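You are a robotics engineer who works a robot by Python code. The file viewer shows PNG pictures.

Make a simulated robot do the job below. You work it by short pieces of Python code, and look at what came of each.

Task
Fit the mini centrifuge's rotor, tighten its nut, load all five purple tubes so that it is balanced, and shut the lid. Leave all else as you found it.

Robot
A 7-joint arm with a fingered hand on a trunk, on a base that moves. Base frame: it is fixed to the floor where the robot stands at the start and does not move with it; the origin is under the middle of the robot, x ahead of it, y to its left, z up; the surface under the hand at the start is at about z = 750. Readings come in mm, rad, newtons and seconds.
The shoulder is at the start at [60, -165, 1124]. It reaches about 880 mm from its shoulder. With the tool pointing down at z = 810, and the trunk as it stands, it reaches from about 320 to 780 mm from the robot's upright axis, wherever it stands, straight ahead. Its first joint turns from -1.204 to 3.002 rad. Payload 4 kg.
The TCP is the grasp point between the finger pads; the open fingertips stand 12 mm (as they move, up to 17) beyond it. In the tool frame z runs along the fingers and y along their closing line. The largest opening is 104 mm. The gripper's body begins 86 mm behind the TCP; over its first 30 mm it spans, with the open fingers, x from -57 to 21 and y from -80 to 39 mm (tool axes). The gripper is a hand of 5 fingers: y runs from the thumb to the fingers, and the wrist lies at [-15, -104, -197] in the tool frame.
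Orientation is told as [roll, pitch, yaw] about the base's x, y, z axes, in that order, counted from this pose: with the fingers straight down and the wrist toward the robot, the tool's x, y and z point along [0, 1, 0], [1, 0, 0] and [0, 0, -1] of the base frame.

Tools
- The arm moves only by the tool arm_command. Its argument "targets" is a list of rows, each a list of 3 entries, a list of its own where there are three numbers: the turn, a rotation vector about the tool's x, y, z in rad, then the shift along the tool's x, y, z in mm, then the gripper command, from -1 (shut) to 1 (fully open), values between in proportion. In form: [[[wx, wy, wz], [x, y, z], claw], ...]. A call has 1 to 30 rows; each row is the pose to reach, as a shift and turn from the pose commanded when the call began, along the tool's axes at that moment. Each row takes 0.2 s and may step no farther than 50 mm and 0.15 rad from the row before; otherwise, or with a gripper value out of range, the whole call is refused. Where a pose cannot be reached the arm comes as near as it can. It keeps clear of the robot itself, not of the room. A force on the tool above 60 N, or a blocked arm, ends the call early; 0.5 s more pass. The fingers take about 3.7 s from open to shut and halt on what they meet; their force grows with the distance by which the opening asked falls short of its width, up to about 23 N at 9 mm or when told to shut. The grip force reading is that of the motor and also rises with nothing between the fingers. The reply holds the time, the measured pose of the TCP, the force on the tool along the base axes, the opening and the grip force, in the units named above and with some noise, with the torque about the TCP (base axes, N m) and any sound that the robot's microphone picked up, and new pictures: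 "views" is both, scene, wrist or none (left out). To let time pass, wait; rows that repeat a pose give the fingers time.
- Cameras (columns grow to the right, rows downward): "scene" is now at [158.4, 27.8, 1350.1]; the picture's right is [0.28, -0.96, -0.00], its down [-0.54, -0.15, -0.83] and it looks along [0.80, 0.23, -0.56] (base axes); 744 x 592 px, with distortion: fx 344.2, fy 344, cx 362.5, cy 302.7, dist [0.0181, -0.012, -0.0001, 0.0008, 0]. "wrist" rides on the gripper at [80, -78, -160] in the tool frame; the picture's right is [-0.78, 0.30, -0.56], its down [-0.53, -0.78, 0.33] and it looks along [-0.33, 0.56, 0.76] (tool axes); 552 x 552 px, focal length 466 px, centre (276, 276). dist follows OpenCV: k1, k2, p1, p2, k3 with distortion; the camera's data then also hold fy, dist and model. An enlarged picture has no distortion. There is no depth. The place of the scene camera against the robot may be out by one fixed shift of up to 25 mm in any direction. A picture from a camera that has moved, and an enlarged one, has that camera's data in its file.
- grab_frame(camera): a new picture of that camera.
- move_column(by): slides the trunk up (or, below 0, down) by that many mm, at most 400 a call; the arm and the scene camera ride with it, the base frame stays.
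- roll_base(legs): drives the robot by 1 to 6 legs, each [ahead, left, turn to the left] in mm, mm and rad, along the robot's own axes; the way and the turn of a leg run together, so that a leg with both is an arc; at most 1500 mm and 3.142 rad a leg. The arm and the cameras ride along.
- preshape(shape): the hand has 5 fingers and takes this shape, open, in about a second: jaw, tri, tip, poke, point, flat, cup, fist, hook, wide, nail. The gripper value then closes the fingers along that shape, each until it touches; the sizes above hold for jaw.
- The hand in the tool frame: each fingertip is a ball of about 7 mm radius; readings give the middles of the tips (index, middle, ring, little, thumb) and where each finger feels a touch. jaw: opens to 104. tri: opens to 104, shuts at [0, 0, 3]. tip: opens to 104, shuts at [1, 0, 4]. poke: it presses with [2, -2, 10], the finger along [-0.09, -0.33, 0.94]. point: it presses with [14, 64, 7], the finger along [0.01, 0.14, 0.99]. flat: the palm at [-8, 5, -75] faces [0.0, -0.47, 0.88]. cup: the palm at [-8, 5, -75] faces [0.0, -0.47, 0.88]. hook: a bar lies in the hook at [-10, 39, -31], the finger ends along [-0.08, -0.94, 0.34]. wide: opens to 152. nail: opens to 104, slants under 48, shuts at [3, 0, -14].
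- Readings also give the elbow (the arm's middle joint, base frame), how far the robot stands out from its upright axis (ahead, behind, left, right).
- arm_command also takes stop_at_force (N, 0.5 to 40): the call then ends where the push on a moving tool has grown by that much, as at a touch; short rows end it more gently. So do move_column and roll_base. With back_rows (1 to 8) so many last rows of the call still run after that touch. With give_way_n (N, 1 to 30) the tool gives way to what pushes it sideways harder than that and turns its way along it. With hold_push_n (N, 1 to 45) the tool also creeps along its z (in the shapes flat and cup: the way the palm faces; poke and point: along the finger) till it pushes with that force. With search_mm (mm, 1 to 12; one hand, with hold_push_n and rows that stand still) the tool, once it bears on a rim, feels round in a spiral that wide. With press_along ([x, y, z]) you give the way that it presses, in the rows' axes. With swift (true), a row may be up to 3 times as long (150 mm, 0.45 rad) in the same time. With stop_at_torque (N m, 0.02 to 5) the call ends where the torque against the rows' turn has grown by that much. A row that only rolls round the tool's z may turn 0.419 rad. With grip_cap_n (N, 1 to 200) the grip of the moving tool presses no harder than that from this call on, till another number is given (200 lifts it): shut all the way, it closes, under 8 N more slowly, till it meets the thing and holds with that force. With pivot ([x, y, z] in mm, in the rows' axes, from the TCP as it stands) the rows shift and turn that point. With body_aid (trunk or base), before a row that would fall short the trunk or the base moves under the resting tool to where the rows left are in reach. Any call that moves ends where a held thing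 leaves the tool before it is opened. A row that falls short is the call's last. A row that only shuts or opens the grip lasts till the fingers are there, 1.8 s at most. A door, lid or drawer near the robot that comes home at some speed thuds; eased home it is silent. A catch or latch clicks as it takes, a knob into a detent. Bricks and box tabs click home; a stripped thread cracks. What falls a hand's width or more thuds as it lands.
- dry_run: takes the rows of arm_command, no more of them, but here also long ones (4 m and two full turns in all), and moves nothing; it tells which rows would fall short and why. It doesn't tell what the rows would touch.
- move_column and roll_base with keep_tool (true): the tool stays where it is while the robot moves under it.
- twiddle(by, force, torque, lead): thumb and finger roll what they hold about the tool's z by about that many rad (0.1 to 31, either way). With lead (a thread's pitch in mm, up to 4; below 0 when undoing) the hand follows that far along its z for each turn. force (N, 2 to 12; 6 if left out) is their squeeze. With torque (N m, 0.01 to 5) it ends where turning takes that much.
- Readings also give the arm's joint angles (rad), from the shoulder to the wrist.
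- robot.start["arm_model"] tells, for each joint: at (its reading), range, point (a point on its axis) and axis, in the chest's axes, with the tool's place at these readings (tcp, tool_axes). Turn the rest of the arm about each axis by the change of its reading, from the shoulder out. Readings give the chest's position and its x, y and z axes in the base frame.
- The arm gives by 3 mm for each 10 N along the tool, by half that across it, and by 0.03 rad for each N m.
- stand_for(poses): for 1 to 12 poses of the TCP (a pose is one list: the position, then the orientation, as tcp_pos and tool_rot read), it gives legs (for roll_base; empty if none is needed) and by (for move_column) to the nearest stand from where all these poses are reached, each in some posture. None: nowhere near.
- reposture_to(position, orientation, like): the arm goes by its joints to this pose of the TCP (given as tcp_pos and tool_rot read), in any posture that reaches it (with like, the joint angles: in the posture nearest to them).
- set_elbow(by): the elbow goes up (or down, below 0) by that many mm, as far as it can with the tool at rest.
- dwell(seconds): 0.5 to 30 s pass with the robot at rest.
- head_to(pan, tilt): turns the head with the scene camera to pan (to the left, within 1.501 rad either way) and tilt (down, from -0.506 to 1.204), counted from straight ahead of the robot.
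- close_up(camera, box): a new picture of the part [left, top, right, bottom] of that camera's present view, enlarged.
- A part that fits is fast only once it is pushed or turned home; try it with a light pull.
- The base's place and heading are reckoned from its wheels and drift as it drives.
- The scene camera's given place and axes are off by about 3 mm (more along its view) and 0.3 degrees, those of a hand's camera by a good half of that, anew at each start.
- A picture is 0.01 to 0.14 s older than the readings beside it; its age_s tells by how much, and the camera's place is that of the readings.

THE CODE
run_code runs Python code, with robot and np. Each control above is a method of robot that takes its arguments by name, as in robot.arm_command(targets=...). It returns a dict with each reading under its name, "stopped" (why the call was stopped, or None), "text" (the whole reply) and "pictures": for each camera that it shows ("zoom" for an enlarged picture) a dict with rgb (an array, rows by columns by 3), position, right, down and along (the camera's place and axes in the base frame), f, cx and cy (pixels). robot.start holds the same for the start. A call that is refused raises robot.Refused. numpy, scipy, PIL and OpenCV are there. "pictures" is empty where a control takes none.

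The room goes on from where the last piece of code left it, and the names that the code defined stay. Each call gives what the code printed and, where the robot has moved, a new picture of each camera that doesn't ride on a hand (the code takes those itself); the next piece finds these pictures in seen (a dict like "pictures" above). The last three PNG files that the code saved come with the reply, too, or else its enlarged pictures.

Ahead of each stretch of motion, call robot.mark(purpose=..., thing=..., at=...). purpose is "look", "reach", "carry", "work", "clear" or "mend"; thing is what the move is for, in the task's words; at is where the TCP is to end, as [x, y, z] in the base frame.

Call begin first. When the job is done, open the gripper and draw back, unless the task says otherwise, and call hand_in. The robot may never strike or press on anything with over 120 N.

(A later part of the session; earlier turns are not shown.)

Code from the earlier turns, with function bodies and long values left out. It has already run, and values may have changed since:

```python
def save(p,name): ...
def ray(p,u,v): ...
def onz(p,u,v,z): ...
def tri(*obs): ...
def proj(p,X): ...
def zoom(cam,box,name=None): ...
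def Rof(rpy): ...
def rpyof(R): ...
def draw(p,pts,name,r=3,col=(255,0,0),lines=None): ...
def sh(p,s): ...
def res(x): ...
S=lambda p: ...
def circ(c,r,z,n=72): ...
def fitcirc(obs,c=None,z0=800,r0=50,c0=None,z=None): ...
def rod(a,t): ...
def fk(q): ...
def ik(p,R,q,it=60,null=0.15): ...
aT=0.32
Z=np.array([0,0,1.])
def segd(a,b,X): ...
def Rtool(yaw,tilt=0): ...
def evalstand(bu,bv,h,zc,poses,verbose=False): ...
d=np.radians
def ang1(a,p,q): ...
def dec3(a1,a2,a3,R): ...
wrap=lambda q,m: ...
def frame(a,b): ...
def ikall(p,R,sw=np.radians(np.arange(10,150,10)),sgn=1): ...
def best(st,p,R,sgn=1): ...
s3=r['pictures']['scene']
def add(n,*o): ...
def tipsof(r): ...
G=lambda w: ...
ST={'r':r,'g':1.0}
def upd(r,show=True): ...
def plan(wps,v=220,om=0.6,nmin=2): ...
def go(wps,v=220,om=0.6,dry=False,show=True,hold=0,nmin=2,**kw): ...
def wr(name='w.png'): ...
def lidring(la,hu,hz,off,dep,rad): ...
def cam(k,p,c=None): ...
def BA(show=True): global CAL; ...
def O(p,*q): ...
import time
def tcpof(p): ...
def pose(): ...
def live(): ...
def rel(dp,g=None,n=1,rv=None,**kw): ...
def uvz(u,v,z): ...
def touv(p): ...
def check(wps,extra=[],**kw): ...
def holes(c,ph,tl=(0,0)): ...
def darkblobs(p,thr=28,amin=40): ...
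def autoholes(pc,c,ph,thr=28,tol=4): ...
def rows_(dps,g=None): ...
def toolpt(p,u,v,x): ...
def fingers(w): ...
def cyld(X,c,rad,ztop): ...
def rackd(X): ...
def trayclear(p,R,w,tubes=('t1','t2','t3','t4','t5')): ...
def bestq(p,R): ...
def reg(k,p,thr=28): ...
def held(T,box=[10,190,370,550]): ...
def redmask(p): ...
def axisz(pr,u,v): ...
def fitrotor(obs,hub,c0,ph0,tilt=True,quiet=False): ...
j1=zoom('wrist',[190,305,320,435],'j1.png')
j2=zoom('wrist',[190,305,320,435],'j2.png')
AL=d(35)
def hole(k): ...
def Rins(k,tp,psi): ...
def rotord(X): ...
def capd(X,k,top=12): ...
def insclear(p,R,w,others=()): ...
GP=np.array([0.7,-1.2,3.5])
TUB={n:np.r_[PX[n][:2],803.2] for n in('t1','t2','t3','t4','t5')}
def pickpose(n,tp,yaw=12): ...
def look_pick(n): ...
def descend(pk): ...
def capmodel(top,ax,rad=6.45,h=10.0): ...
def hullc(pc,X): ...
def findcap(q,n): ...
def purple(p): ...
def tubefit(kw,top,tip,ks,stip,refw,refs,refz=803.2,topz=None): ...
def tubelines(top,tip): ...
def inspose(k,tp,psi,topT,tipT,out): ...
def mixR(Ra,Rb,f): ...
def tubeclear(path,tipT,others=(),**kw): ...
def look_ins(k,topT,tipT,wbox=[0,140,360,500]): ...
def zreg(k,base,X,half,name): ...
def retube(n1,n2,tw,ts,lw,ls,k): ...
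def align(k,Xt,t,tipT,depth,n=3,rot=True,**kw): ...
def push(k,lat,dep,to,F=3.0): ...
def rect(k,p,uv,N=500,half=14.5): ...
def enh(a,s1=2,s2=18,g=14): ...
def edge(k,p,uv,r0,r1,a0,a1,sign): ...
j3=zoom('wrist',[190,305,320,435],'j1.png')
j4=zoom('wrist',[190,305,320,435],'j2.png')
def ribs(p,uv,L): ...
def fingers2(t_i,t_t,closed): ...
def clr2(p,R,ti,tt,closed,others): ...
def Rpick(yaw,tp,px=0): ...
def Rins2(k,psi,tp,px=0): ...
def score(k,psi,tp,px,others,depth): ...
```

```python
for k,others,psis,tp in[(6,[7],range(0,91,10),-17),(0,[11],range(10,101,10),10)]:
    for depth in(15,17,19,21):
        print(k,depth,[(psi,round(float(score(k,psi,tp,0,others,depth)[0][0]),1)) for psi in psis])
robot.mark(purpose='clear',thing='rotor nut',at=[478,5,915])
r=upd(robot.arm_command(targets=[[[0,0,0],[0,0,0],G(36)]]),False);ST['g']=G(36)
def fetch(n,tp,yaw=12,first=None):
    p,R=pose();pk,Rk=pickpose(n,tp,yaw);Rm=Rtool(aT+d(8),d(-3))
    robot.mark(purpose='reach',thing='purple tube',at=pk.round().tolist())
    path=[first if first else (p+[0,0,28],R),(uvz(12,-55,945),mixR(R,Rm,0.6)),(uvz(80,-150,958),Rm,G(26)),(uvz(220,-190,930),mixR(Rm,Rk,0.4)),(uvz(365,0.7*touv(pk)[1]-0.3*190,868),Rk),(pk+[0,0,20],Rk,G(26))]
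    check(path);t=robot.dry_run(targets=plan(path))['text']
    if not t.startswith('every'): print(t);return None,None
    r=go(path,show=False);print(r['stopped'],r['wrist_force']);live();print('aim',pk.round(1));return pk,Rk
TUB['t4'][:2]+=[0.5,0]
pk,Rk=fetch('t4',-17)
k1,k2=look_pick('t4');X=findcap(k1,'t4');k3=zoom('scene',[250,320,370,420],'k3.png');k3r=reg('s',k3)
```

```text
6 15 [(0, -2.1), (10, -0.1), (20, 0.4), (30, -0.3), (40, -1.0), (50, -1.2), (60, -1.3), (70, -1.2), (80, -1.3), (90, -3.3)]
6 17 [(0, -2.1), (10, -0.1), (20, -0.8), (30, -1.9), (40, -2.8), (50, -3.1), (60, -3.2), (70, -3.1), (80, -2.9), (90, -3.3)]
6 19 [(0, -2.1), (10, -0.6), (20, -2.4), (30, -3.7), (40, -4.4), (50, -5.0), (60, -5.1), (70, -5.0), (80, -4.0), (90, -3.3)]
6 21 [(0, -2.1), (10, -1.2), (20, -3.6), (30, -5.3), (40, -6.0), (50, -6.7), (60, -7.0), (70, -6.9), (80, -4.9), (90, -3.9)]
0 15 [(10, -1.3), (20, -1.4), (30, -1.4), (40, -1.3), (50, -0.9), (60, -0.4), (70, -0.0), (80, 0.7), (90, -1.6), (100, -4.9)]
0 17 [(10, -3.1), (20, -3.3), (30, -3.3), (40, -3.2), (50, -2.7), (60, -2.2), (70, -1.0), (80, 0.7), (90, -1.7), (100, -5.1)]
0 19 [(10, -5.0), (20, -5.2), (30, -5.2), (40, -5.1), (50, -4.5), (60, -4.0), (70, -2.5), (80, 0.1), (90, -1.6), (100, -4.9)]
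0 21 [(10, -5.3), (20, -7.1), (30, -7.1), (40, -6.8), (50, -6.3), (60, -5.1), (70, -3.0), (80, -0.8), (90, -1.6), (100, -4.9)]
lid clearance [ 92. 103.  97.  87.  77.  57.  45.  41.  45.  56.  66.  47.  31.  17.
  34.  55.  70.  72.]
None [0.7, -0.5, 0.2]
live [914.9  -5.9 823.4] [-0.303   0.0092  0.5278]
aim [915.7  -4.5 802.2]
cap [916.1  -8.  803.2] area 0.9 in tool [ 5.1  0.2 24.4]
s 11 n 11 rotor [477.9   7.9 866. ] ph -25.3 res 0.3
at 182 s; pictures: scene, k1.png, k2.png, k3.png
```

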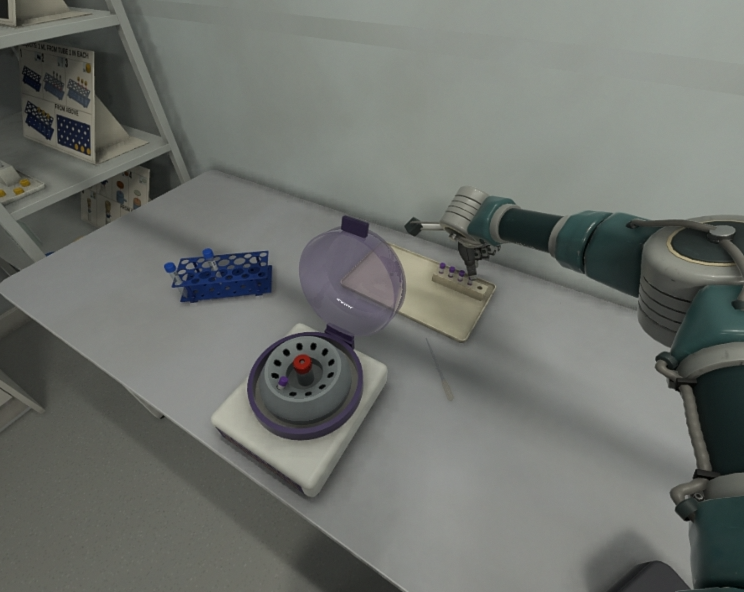

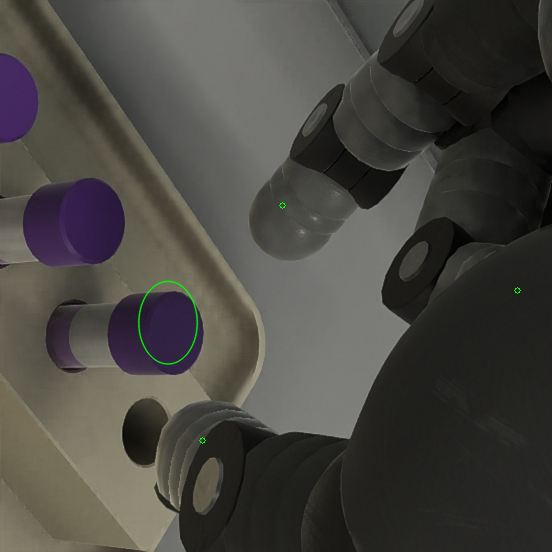

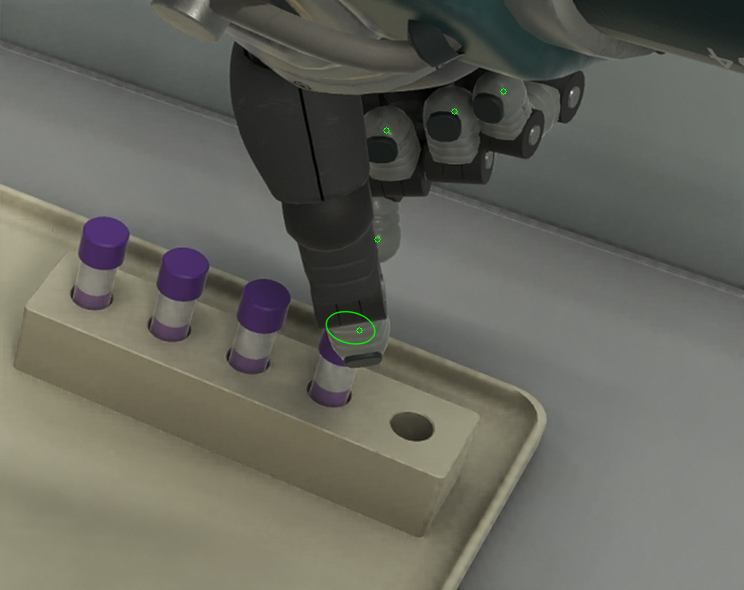

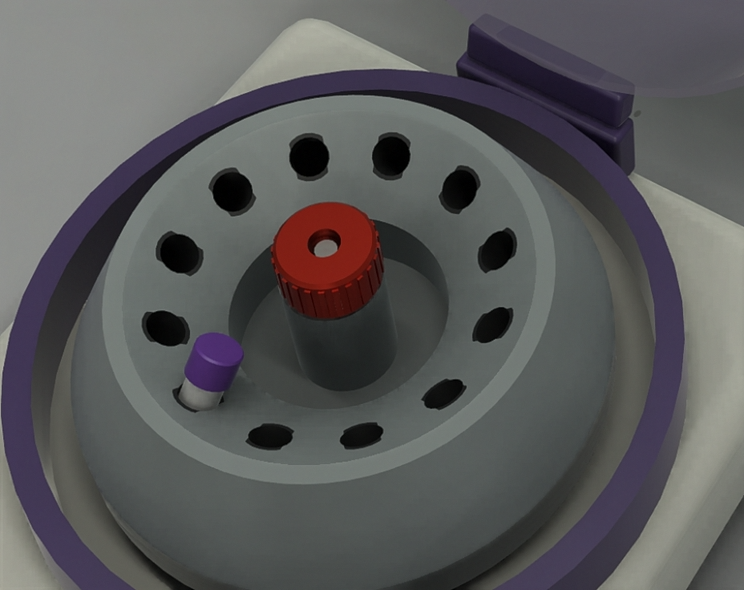

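```python
print(axisz(k3r,324,242));m,a,rh=hole(7);o,dd=ray(k3r,219,348);s=np.linalg.lstsq(np.stack([dd,a],1),m-o,rcond=None);print('cap top above mouth',s[0][1],np.sqrt(s[1]))
GPc=np.array([0.6,-1.2,3.9])
def capT(n):
    q=zoom('wrist',[170,250,370,450],'k1.png');X=findcap(q,n);pp,RR=tcpof(q);return RR.T@(X-4.6*Z-pp)+[0.4,-0.4,0]
def lower(n):
    time.sleep(0.3);s=capT(n)-GPc;p,R=pose();e=R@s;print('move',e.round(1))
    r=upd(robot.arm_command(targets=rows_([[0.75*e[0],0.75*e[1],e[2]*f] for f in(0.25,0.55,0.85,1)])),False);time.sleep(0.3)
    s=capT(n)-GPc;print('left',s.round(1),r.get('touch'));return s
s=lower('t4')
```

```text
[ 0.28 -0.12 15.54]
cap top above mouth 15.726949079814888 [0.34629741]
cap [916.   -8.  803.2] area 0.9 in tool [ 5.1  0.1 24.4]
move [  1.4  -0.9 -21. ]
cap [915.4  -5.8 803.2] area 0.86 in tool [-0.2  0.3  2.9]
left [-0.4  1.1 -1. ] None
at 184 s; pictures: scene, k1.png
```

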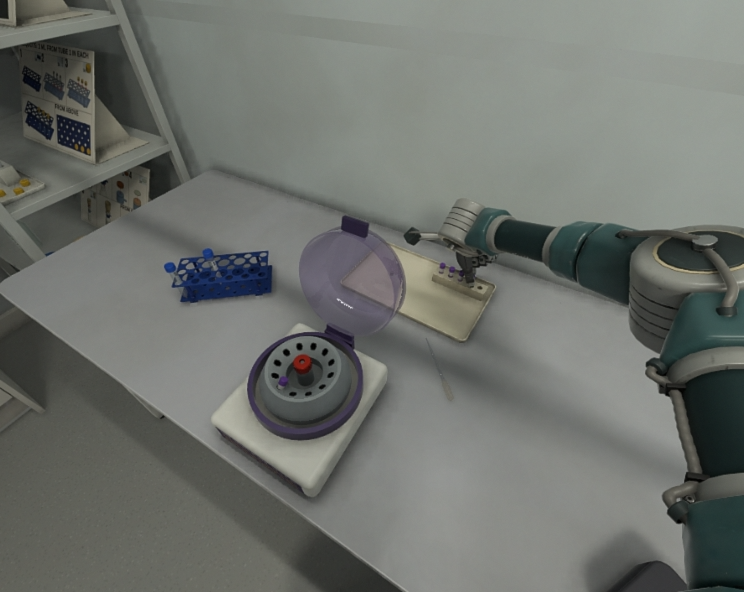

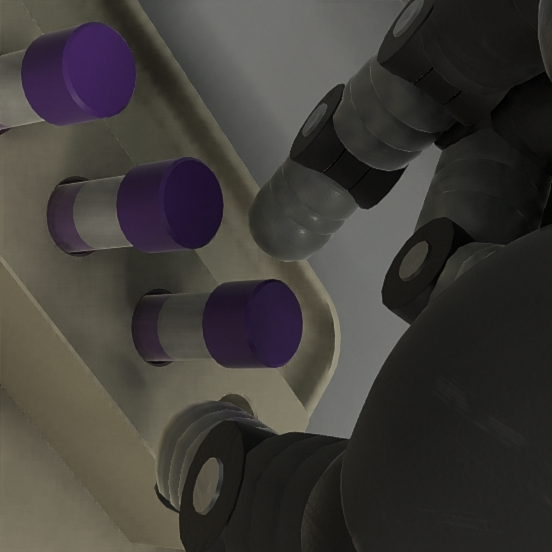

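```python
def grablift(n,k,s=None):
    s=[0,0,0] if s is None else list(map(float,s))
    r=upd(robot.arm_command(targets=[[[0,0,0],s,G(20)],[[0,0,0],s,-1],[[0,0,0],s,-1]],grip_cap_n=8),False);ST['g']=-1
    print(r['gripper_width'],r['gripper_force'],r.get('touch'),r['wrist_force']);pP,RP=pose();zoom('wrist',[170,250,370,450],'k0.png')
    assert 7<r['gripper_width']<14 and r['gripper_force']>5
    robot.mark(purpose='carry',thing='purple tube',at=hole(k)[0].round().tolist())
    r=upd(robot.arm_command(targets=rows_([[0,0,z] for z in(4,11,20,30,42,54,60)])),False);print(r['gripper_width'],r.get('touch'));time.sleep(0.3)
    k1=zoom('wrist',[120,250,320,450],'k1.png');c=proj(s3,TUB[n]+[0,0,30]);k2=zoom('scene',[c[0]-40,c[1]-32,c[0]+40,c[1]+32],'k2.png')
    return k1,k2,803.2+tcpof(k1)[0][2]-pP[2]
k1,k2,tz=grablift('t4',3)
```

```text
9.0 8.3 [[0.9, 8.1, 3.9], None, None, None, [0.1, -5.4, 2.8]] [-0.9, -0.4, 0.1]
9.0 [[1.4, 8.3, 3.2], None, None, None, [1.1, -5.4, 3.2]]
at 188 s; pictures: scene, k0.png, k1.png, k2.png
```

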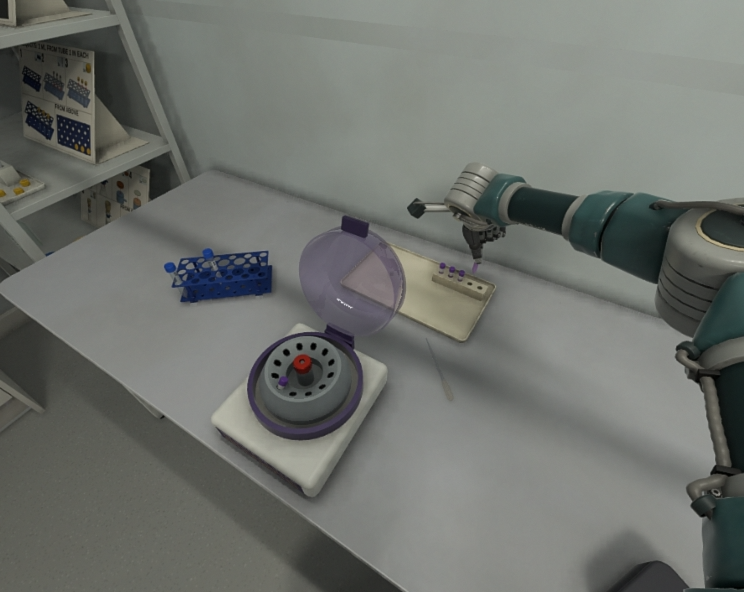

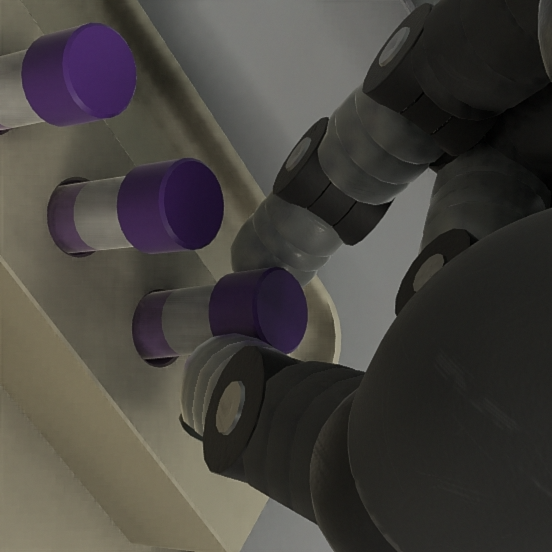

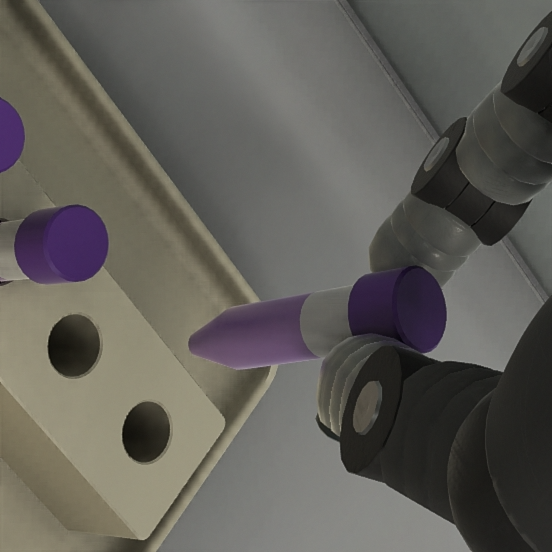

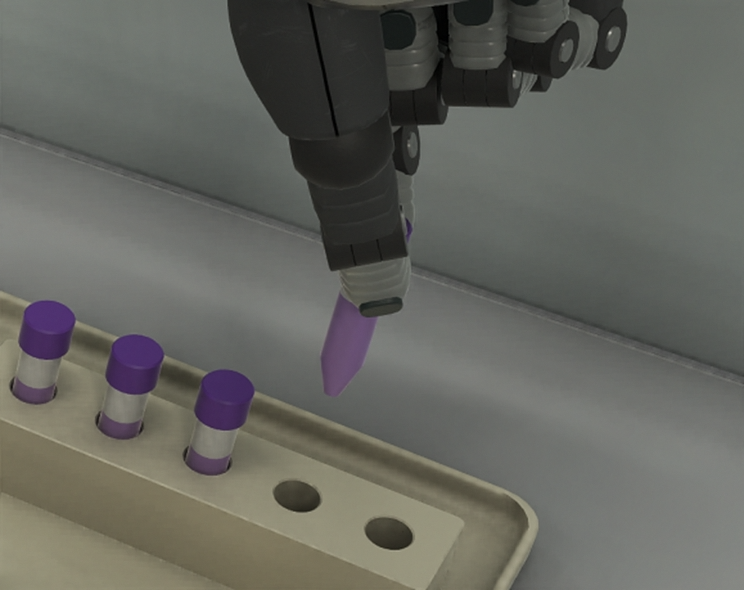

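```python
topT,tipT=tubefit(k1,(420,308),(197,344),k2,(332,389),(81,243),(227,387),topz=tz);print(topT,tipT)
def carry(k,tp,psi,others,run=True,out=8):
    p,R=pose();pi_,Ri=inspose(k,tp,psi,topT,tipT,out);print(pi_.round(1),rpyof(Ri).round(2),bestq(pi_,Ri)[:3])
    print([(dd,round(float(clr2(*inspose(k,tp,psi,topT,tipT,-dd),10.5,12.8,True,others)[0]),1)) for dd in(-8,0,10,17,22,28)])
    Rm=Rtool(aT+d(min(8,psi*0.3+8)),d(-5))
    path=[(uvz(335,min(-175,touv(p)[1]-45),915),mixR(R,Rm,0.45)),(uvz(210,-200,955),mixR(R,Rm,0.8)),(uvz(80,-155,970),Rm),(uvz(5,-50,962),mixR(Rm,Ri,0.45)),(pi_-18*hole(k)[1]+[0,0,12],mixR(Rm,Ri,0.92)),(pi_,Ri)]
    check(path);tubeclear(path,tipT,others);t=robot.dry_run(targets=plan(path))['text']
    if not t.startswith('every'): print(t);return False
    if run: r=go(path,hold=1,show=False);time.sleep(0.3);print(r['stopped'],r['wrist_force'],r['gripper_width'],r['joint angles'])
    return True
if 45.5<np.linalg.norm(tipT-topT)<50 and carry(3,-17,-35,[7]):
    lat,dep,m1,m2=look_ins(3,topT,tipT);m,a,rh=hole(3)
    n1=zreg('w',m1,m-25*a,75,'n1.png');n2=zreg('s',m2,m-25*a,24,'n2.png')
```

```text
off [ 2.2 -1.9  0. ] tip [916.5  -7.5 814.2] [0.6, 0.6] top [920.1  -4.6 862.1] len 48.2 axis [-0.075 -0.06  -0.995]
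[-0.9682411   2.29996323 -1.93383047] [12.71622921 -1.90860356 44.03866172]
[479.6  20.7 904.6] [ 0.32 -0.16 -0.37] (np.float64(0.15), 198, array([ 1.84, -0.21, -1.98,  1.61, -1.73,  1.86, -0.09]))
[(-8, 9.6), (0, 5.5), (10, 5.3), (17, 8.5), (22, 8.6), (28, 2.9)]
lid clearance [ 77.  70.  62.  62.  70.  75.  77.  62.  51.  56.  60.  75.  94. 105.
 115. 116.  99.  91.]
tip clear [112.  89.  59.  46.  34.  26.  17.  20.  10.]
None [-0.2, -0.7, 0.1] 9.0 [1.735, -0.112, -1.871, 1.735, -1.833, 2.011, -0.045]
w 6 n 5 rotor [476.2   7.6 867.1] ph -24.9 res 0.7
depth -9.2 lateral [-2.2  0.6 -0.3] angle 0.1
s 7 n 7 rotor [478.    8.4 865.2] ph -25.3 res 0.7
at 193 s; pictures: scene, m2.png, n1.png, n2.png
```

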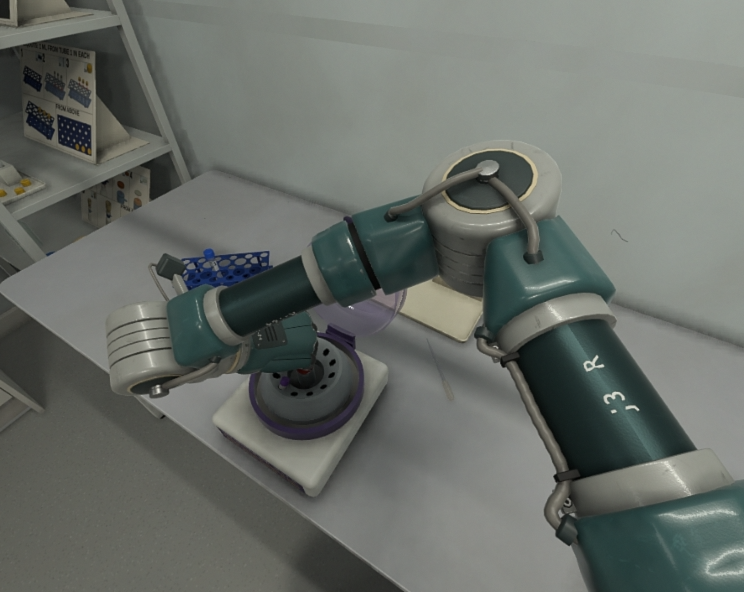

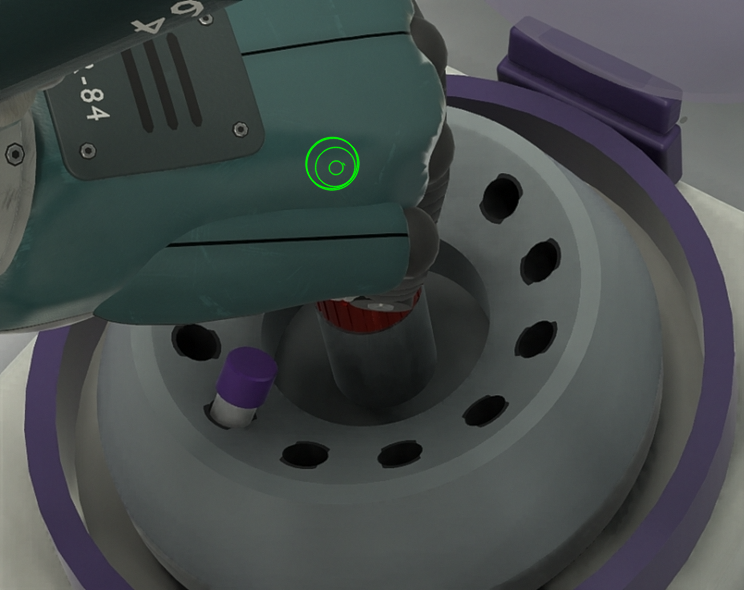

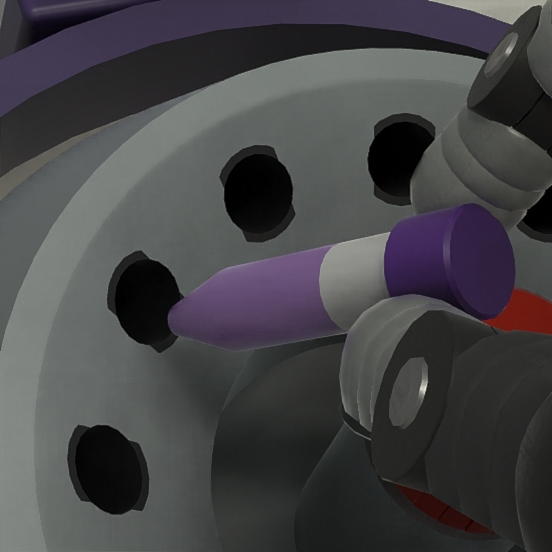

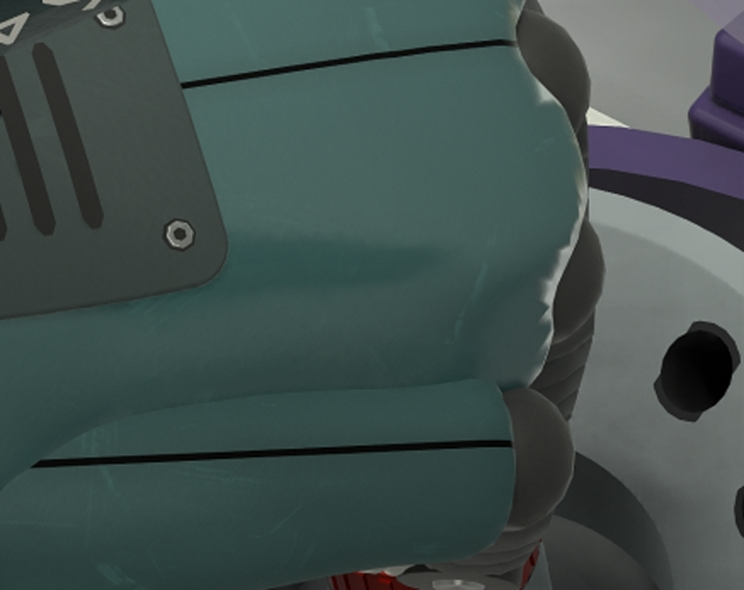

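```python
def cur(n1):
    pp,RR=tcpof(n1['raw']);top=pp+RR@topT+n1['off'];tip=pp+RR@tipT+n1['off'];t=tip-top;return top,tip,t/np.linalg.norm(t)
top,tip,t=cur(n1);print(proj(n1,top),proj(n1,tip),proj(n1,m))
tipT=tipT+[0.6,-0.4,-0.5];top,tip,t=cur(n1)
print(robot.dry_run(targets=rows_([a*10,a*25,a*40]))['text'])
e=tip-m;tipeff=m+(e@a)*a+0.75*(e-(e@a)*a)
r=align(3,tipeff,t,tipT,1.0,rot=False);time.sleep(0.3);print(r['wrist_force'],r['joint angles'])
lat,dep,m1,m2=look_ins(3,topT,tipT);n1=zreg('w',m1,m-20*a,75,'n1.png')
```

```text
[479.07543885 259.74722137] [186.49946392 306.98403851] [144.38017392 298.83243749]
every row is in reach
fingertips at the last pose, as now bent (base frame): [[501.0, 38.0, 870.0], [469.0, 20.0, 923.0], [460.0, 4.0, 923.0], [454.0, -8.0, 925.0], [479.0, 45.0, 867.0]]
[-0.1, 0.4, 0.3] [1.702, -0.105, -1.873, 1.717, -1.874, 2.014, -0.063]
w 3 n 3 rotor [476.    7.9 866.9] ph -25.6 res 0.1
depth 1.3 lateral [ 0.2 -0.3 -0.2] angle 1.1
s 7 n 7 rotor [477.9   8.3 865.3] ph -25.3 res 0.6
at 194 s; pictures: scene, m1.png, m2.png, n1.png
```

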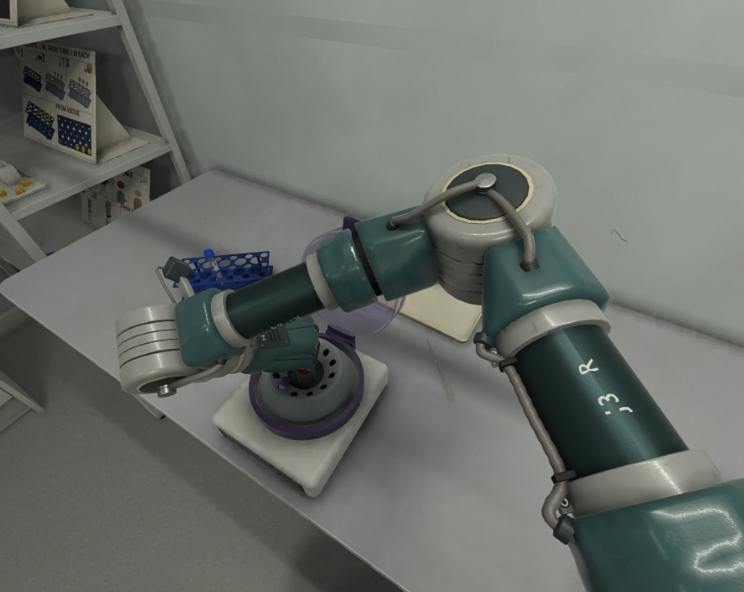

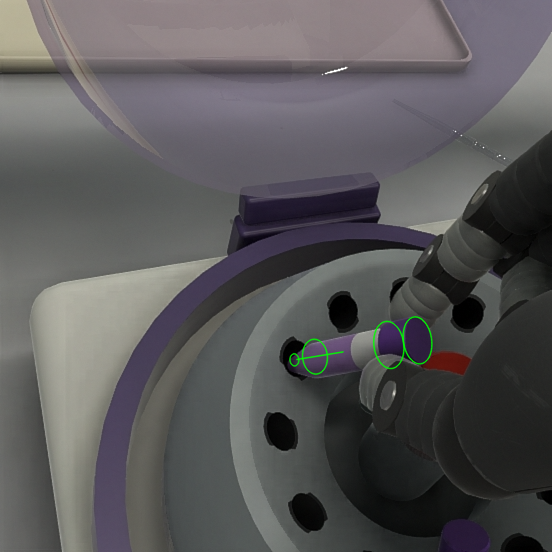

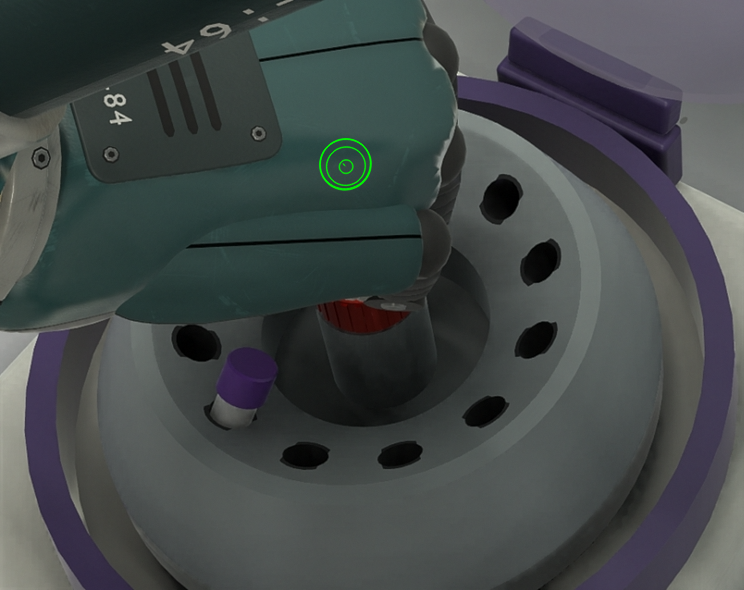

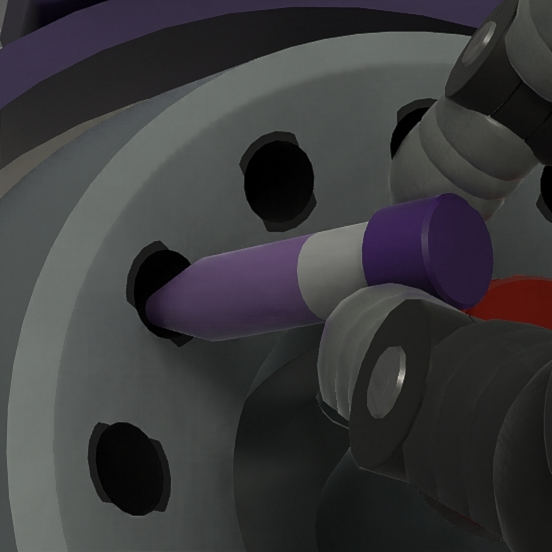

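```python
def remodel(n1,topuv,tipuv,L=47.3):
    top,tip,t=cur(n1);o,d1_=ray(n1,*topuv);top2=o+d1_*((top-o)@d1_);o,d2_=ray(n1,*tipuv);s0=(tip-o)@d2_
    ss=np.linspace(s0-8,s0+8,161);sL=ss[np.argmin(np.abs(np.linalg.norm(o+ss[:,None]*d2_-top2,axis=1)-L))];print('ray shift by length',round(sL-s0,1))
    tip2=o+d2_*(s0+0.6*(sL-s0));pp,RR=tcpof(n1['raw']);return RR.T@(top2-n1['off']-pp),RR.T@(tip2-n1['off']-pp)
topT,tipT=remodel(n1,(462,251),(156,309));top,tip,t=cur(n1);e=tip-m;print(topT,tipT,e@a,e-(e@a)*a,t-a)
def push2(k,tip,t,to,F=3.0,gain=0.8):
    m,a,rh=hole(k);p,R=pose();e=tip-m;dep=e@a;lat=e-dep*a;n=int(np.ceil((to-dep)/3.5));rv=R.T@np.cross(t,a)
    rows=[[(rv*min(1,(i+1)/2)).tolist(),(R.T@(-lat*gain+a*(to-dep)*(i+1)/n)).tolist(),ST['g']] for i in range(n)]
    r=upd(robot.arm_command(targets=rows,pivot=list(map(float,tipT)),stop_at_force=F));time.sleep(0.3);return r
r=push2(3,tip,t,27)
lat,dep,m1,m2=look_ins(3,topT,tipT,[60,180,420,540]);n1=zreg('w',m1,m-10*a,70,'n1.png')
```

```text
ray shift by length -2.2
[-1.51863245  2.24916717 -2.19707944] [13.44363818 -4.34923777 42.83295133] 0.8881580809798985 [-1.75136149  0.58395787 -0.15440416] [-0.04185059  0.04119783  0.01581448]
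stopped None t 195.6 pos [489.2, 39.5, 873.4] rot [0.301, -0.198, -0.395] F [-0.5, 0.3, 0.2] M [0.03, 0.0, -0.01] w 9.3 gf 7.5
   q [1.665, -0.157, -1.925, 1.595, -1.887, 2.0, -0.106] elb [572.8, -152.4, 1152.1] tips [[0.5, 11.6, 3.5], [-7.3, -2.6, -59.4], [-24.8, -4.4, -64.3], [-36.9, -6.1, -71.1], [2.2, -11.1, 2.7]]
   >> touch: [[1.4, 7.6, 3.2], -, -, -, [1.6, -5.2, 4.3]]
   >> joints allow a turn about the tool's z of: [3.491, -2.793]
w 6 n 4 rotor [475.1   6.5 867.5] ph -25.5 res 0.2
depth 27.5 lateral [-0.4 -0.7 -0.6] angle 0.4
s 7 n 7 rotor [478.    8.4 865.1] ph -25.3 res 0.4
at 196 s; pictures: scene, m1.png, m2.png, n1.png
```

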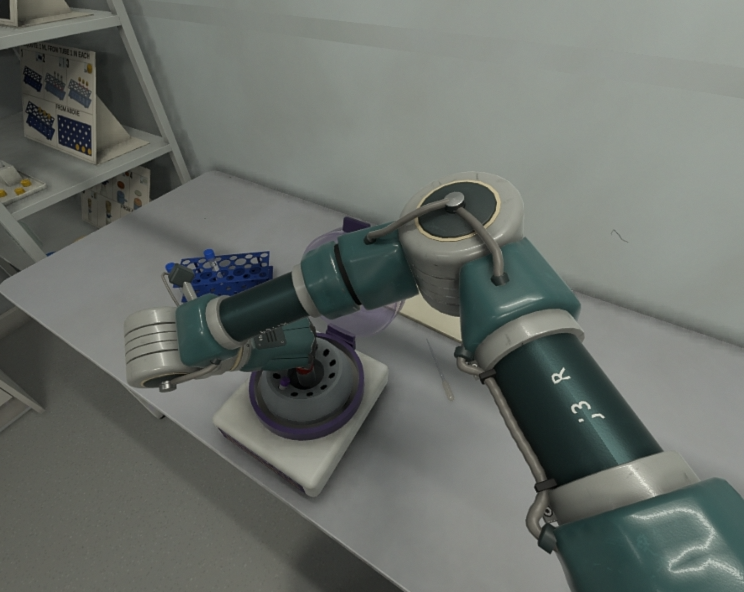

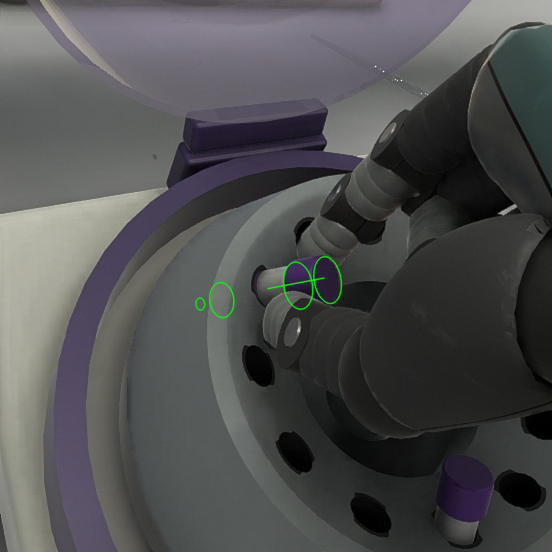

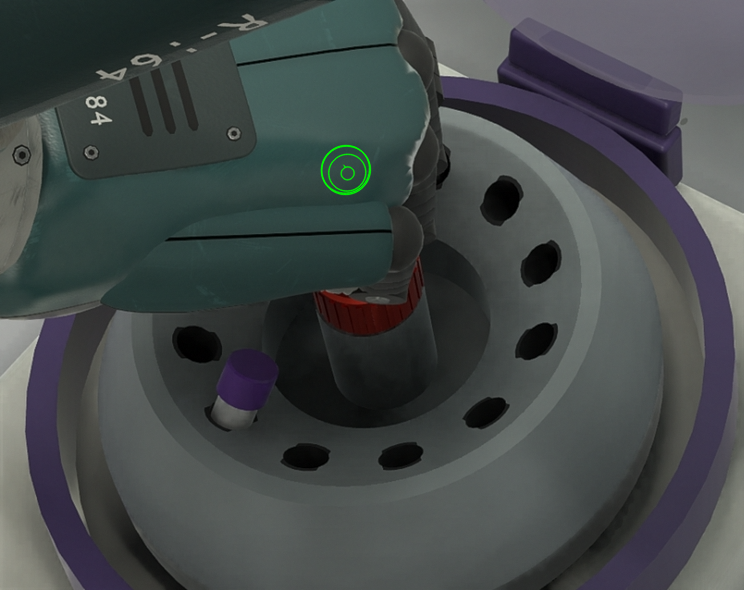

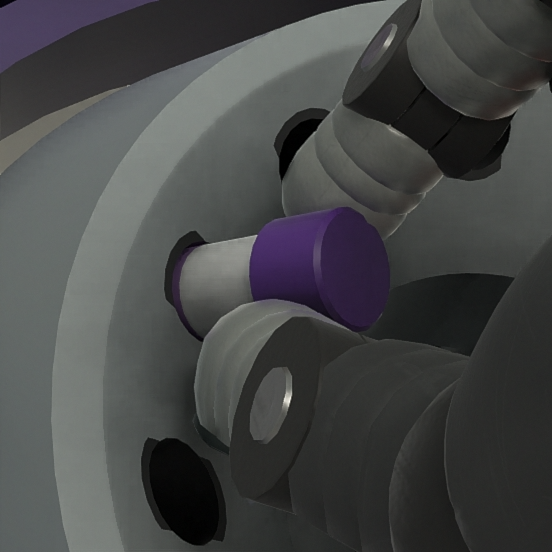

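```python
def release(k,w=17.5):
    m,a,rh=hole(k);robot.mark(purpose='clear',thing='purple tube',at=(m-25*a+[0,0,20]).round().tolist())
    r=upd(robot.arm_command(targets=[[[0,0,0],[0,0,0],G(w)]]*2),False);ST['g']=G(w);print(r['gripper_width'],r['fingertips'][0],r['fingertips'][4],r.get('touch'),r.get('sound'))
    return zreg('w',m1,m-10*a,70,'n1.png')
def fetch(n,tp,yaw=12,first=None):
    p,R=pose();pk,Rk=pickpose(n,tp,yaw);Rm=Rtool(aT+d(8),d(-3))
    robot.mark(purpose='reach',thing='purple tube',at=pk.round().tolist())
    path=[first if first else (p+[0,0,28],R),(uvz(12,-55,945),mixR(R,Rm,0.6)),(uvz(80,-155,958),Rm,G(26)),(uvz(220,-205,935),mixR(Rm,Rk,0.1)),(uvz(370,0.55*touv(pk)[1]-0.45*200,875),mixR(Rm,Rk,0.65)),(pk+[0,0,20],Rk,G(26))]
    check(path);t=robot.dry_run(targets=plan(path))['text']
    if not t.startswith('every'): print(t);return None,None
    r=go(path,show=False,hold=1);print(r['stopped'],r['wrist_force']);time.sleep(0.3);live();print('aim',pk.round(1));return pk,Rk
n1=release(3)
if ST['r'].get('touch') is None:
    p,R=pose();pk,Rk=fetch('t3',-17,yaw=16,first=(p-12*a+[0,0,20],R))
    if pk is not None:
        GPc=np.array([0.8,-0.6,5.0]);s=lower('t3');k3=zoom('scene',[250,320,370,420],'k3.png');k3r=reg('s',k3)
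```

```text
16.7 [0.2, 16.0, 4.4] [-0.1, -17.6, 2.8] None None
lid clearance [ 73.  87.  97. 103.  98.  89.  81.  64.  51.  47.  49.  60.  75.  81.
  70.  58.  44.  50.  58.  65.  64.]
None [0.6, 0.8, 0.5]
live [911.2  18.5 823.4] [-0.2983 -0.0017  0.5962]
aim [908.3  18.4 802.2]
cap [909.6  15.8 803.2] area 0.88 in tool [ 6.  -2.9 24.1]
move [ -2.1  -1.7 -19.9]
cap [909.7  16.4 803.2] area 0.85 in tool [-1.7  1.3  6. ]
left [-2.1  1.5  1. ] None
s 10 n 10 rotor [477.9   8.  866. ] ph -25.3 res 0.3
at 203 s; pictures: scene, n1.png, k1.png, k3.png
```

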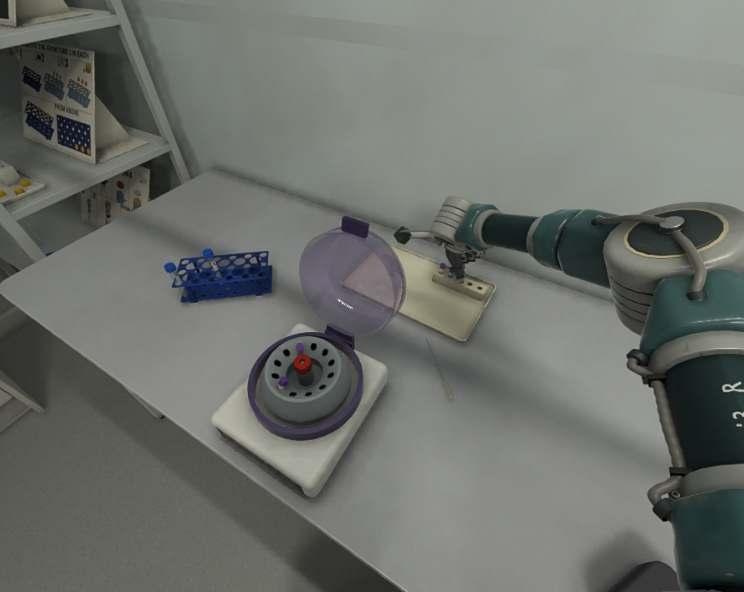

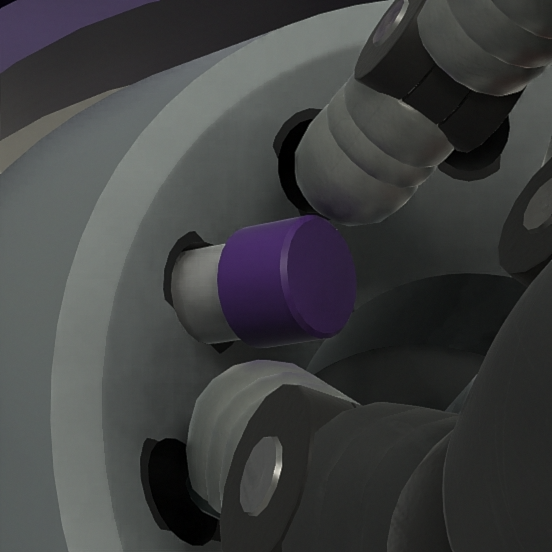

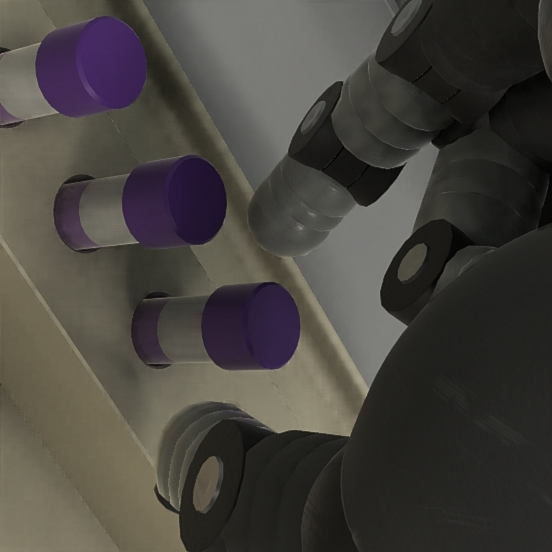

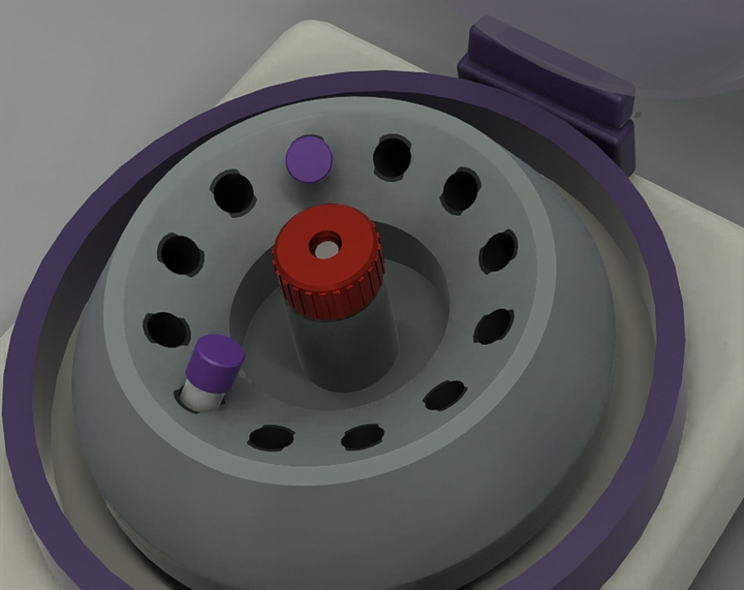

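```python
def trim(n,s,gain=0.7):
    r=upd(robot.arm_command(targets=[[[0,0,0],(s*gain).tolist(),G(20)]]*2),False);ST['g']=G(20);time.sleep(0.3)
    s=capT(n)-GPc;print('left',s.round(1),r.get('touch'));return s
s=trim('t3',s)
if abs(s[0])<1.2 and abs(s[1])<2 and abs(s[2])<1.5: k1,k2,tz=grablift('t3',6)
```

```text
cap [911.2  16.8 803.2] area 0.8 in tool [1.1 1.  4.5]
left [ 0.7  1.2 -0.5] [[1.2, 6.3, 1.9], None, None, None, [1.7, -4.9, 1.6]]
9.7 8.2 [[0.9, 6.2, 4.0], None, None, None, [-0.4, -5.9, 2.9]] [0.3, 0.3, -0.5]
9.7 [[0.8, 5.2, 3.7], None, None, None, [0.2, -5.6, 3.3]]
at 208 s; pictures: scene, k0.png, k1.png, k2.png
```

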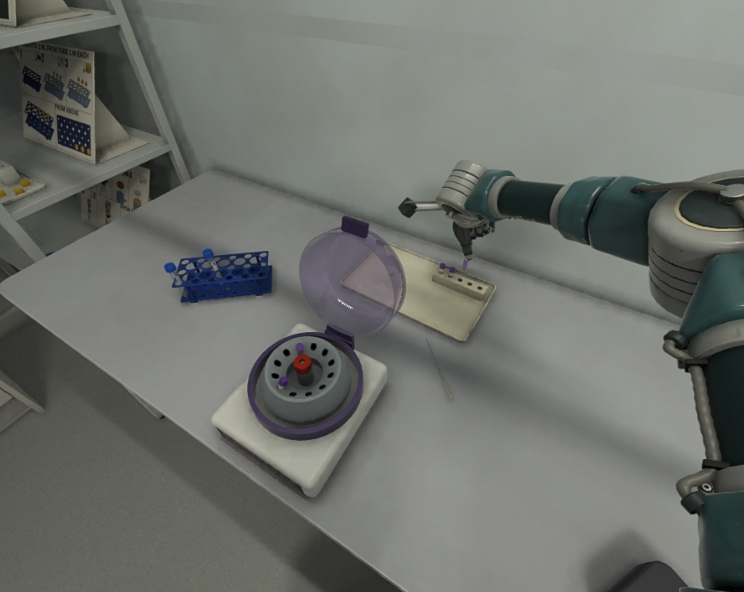

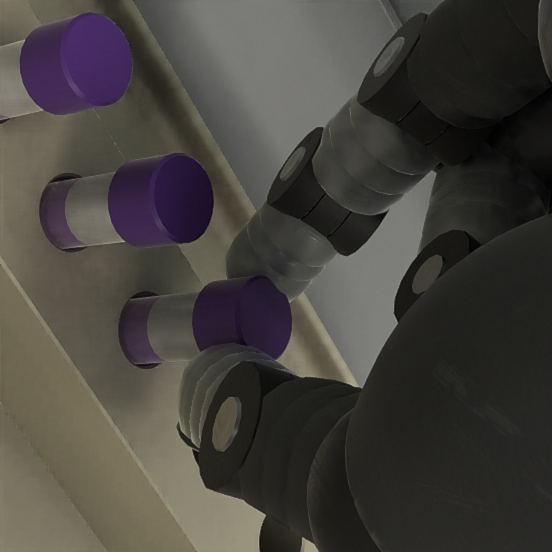

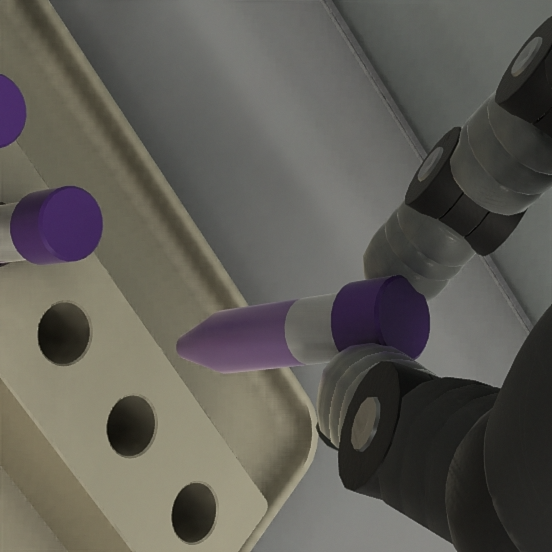

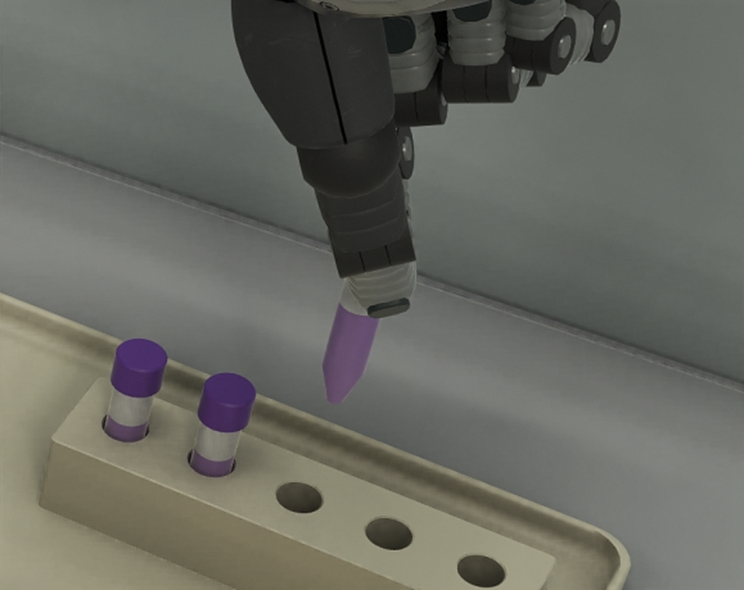

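```python
topT,tipT=tubefit(k1,(403,318),(185,348),k2,(335,396),(76,223),(229,390),topz=tz);print(topT,tipT)
def clr2(p,R,ti,tt,closed,others):
    c=(99,'')
    for n,(a,b,rad) in fingers2(ti,tt,closed).items():
        X=np.linspace(a,b,8)@R.T+p+[1.3,0.6,-0.6];c=min(c,(rotord(X).min()-rad,n+'/rot'),*[(capd(X,k,16).min()-rad,n+'/cap') for k in others])
    return c
def table(k,tp,psis,others,tipT):
    for psi in psis:
        print(psi,[round(float(clr2(*inspose(k,tp,psi,topT,tipT,-dd),10.3,12.2,True,others)[0]),1) for dd in(-8,0,8,14,17,20,23)],[(lambda c:(round(float(c[0]),1),c[1]))(clr2(*inspose(k,tp,psi,topT,tipT,-dd),14.5,16,False,others)) for dd in(17,20,23)],bestq(*inspose(k,tp,psi,topT,tipT,0))[0])
table(6,-17,range(-5,86,10),[7,3],tipT+[0.5,-1.2,-0.5])
```

```text
off [ 2.  -1.9  0. ] tip [907.7  12.8 815.5] [0.7, 0.7] top [910.4  14.9 862.8] len 47.4 axis [-0.057 -0.044 -0.997]
[0.15825943 0.43727704 0.05079299] [13.81786577 -3.0767092  45.30505553]
-5 [8.0, 1.4, -2.8, -2.4, -2.0, -2.1, -1.4] [(-2.7, 'idx1/rot'), (-2.5, 'idx2/rot'), (-1.5, 'idx2/rot')] 0.56
5 [8.6, 2.1, -1.3, -0.2, 0.5, 0.4, -1.1] [(0.3, 'idx1/rot'), (0.6, 'th/cap'), (-0.6, 'th/cap')] 0.6
15 [9.4, 3.2, 0.4, 1.8, -0.0, -2.5, -3.0] [(0.2, 'nail/cap'), (-1.6, 'th/cap'), (-3.2, 'th/cap')] 0.61
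25 [10.3, 4.5, 2.1, 2.1, -0.7, -3.4, -5.1] [(-1.7, 'nail/cap'), (-3.7, 'nail/cap'), (-5.7, 'th/cap')] 0.54
35 [11.3, 6.0, 3.9, 1.4, -1.4, -4.1, -6.4] [(-2.6, 'nail/cap'), (-5.1, 'nail/cap'), (-7.2, 'nail/cap')] 0.48
45 [10.9, 6.6, 5.5, 1.1, -1.7, -4.6, -6.8] [(-3.2, 'nail/cap'), (-5.9, 'nail/cap'), (-8.2, 'nail/cap')] 0.43
55 [8.6, 4.6, 3.5, 1.0, -1.9, -4.7, -6.5] [(-3.3, 'nail/cap'), (-6.2, 'nail/cap'), (-8.9, 'nail/cap')] 0.33
65 [6.4, 2.7, 1.4, 1.0, -1.9, -4.7, -5.9] [(-3.3, 'nail/cap'), (-6.2, 'nail/cap'), (-8.1, 'nail/cap')] 0.27
75 [4.8, 0.1, -0.7, 1.1, -1.7, -4.6, -5.4] [(-3.1, 'nail/cap'), (-4.8, 'nail/cap'), (-6.9, 'th/cap')] 0.31
85 [3.8, -2.6, -2.8, -1.2, -1.2, -2.1, -4.4] [(-1.5, 'nail/cap'), (-3.4, 'th/cap'), (-5.8, 'th/cap')] 0.42
at 208 s; pictures: none, as the robot has not moved
```

```python
tipT=tipT+[0.5,-1.2,-0.5]
if carry(6,-17,26,[7,3]):
    lat,dep,m1,m2=look_ins(6,topT,tipT);m,a,rh=hole(6)
    n1=zreg('w',m1,m-25*a,75,'n1.png');n2=zreg('s',m2,m-25*a,24,'n2.png')
```

```text
[463.8  12.5 905.8] [0.27 0.12 0.78] (np.float64(0.53), 160, array([ 1.53,  0.35, -1.6 ,  1.99, -2.19,  1.42, -1.27]))
[(-8, 10.3), (0, 4.7), (10, 2.6), (17, -0.9), (22, -5.4), (28, -6.0)]
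lid clearance [ 65.  55.  49.  60.  72.  87.  71.  56.  51.  54.  62.  82.  86.  89.
 100. 101.]
tip clear [124. 113. 102.  67.  52.  32.  19.  15.   8.]
None [-0.3, 1.3, -0.2] 9.6 [1.854, 0.342, -1.902, 2.089, -2.068, 1.19, -1.056]
w 6 n 5 rotor [474.7   6.7 867.2] ph -25.6 res 0.5
depth -8.5 lateral [1.6 5.9 0.7] angle 0.3
s 6 n 6 rotor [478.    8.3 865.3] ph -25.3 res 0.3
at 213 s; pictures: scene, m2.png, n1.png, n2.png
```

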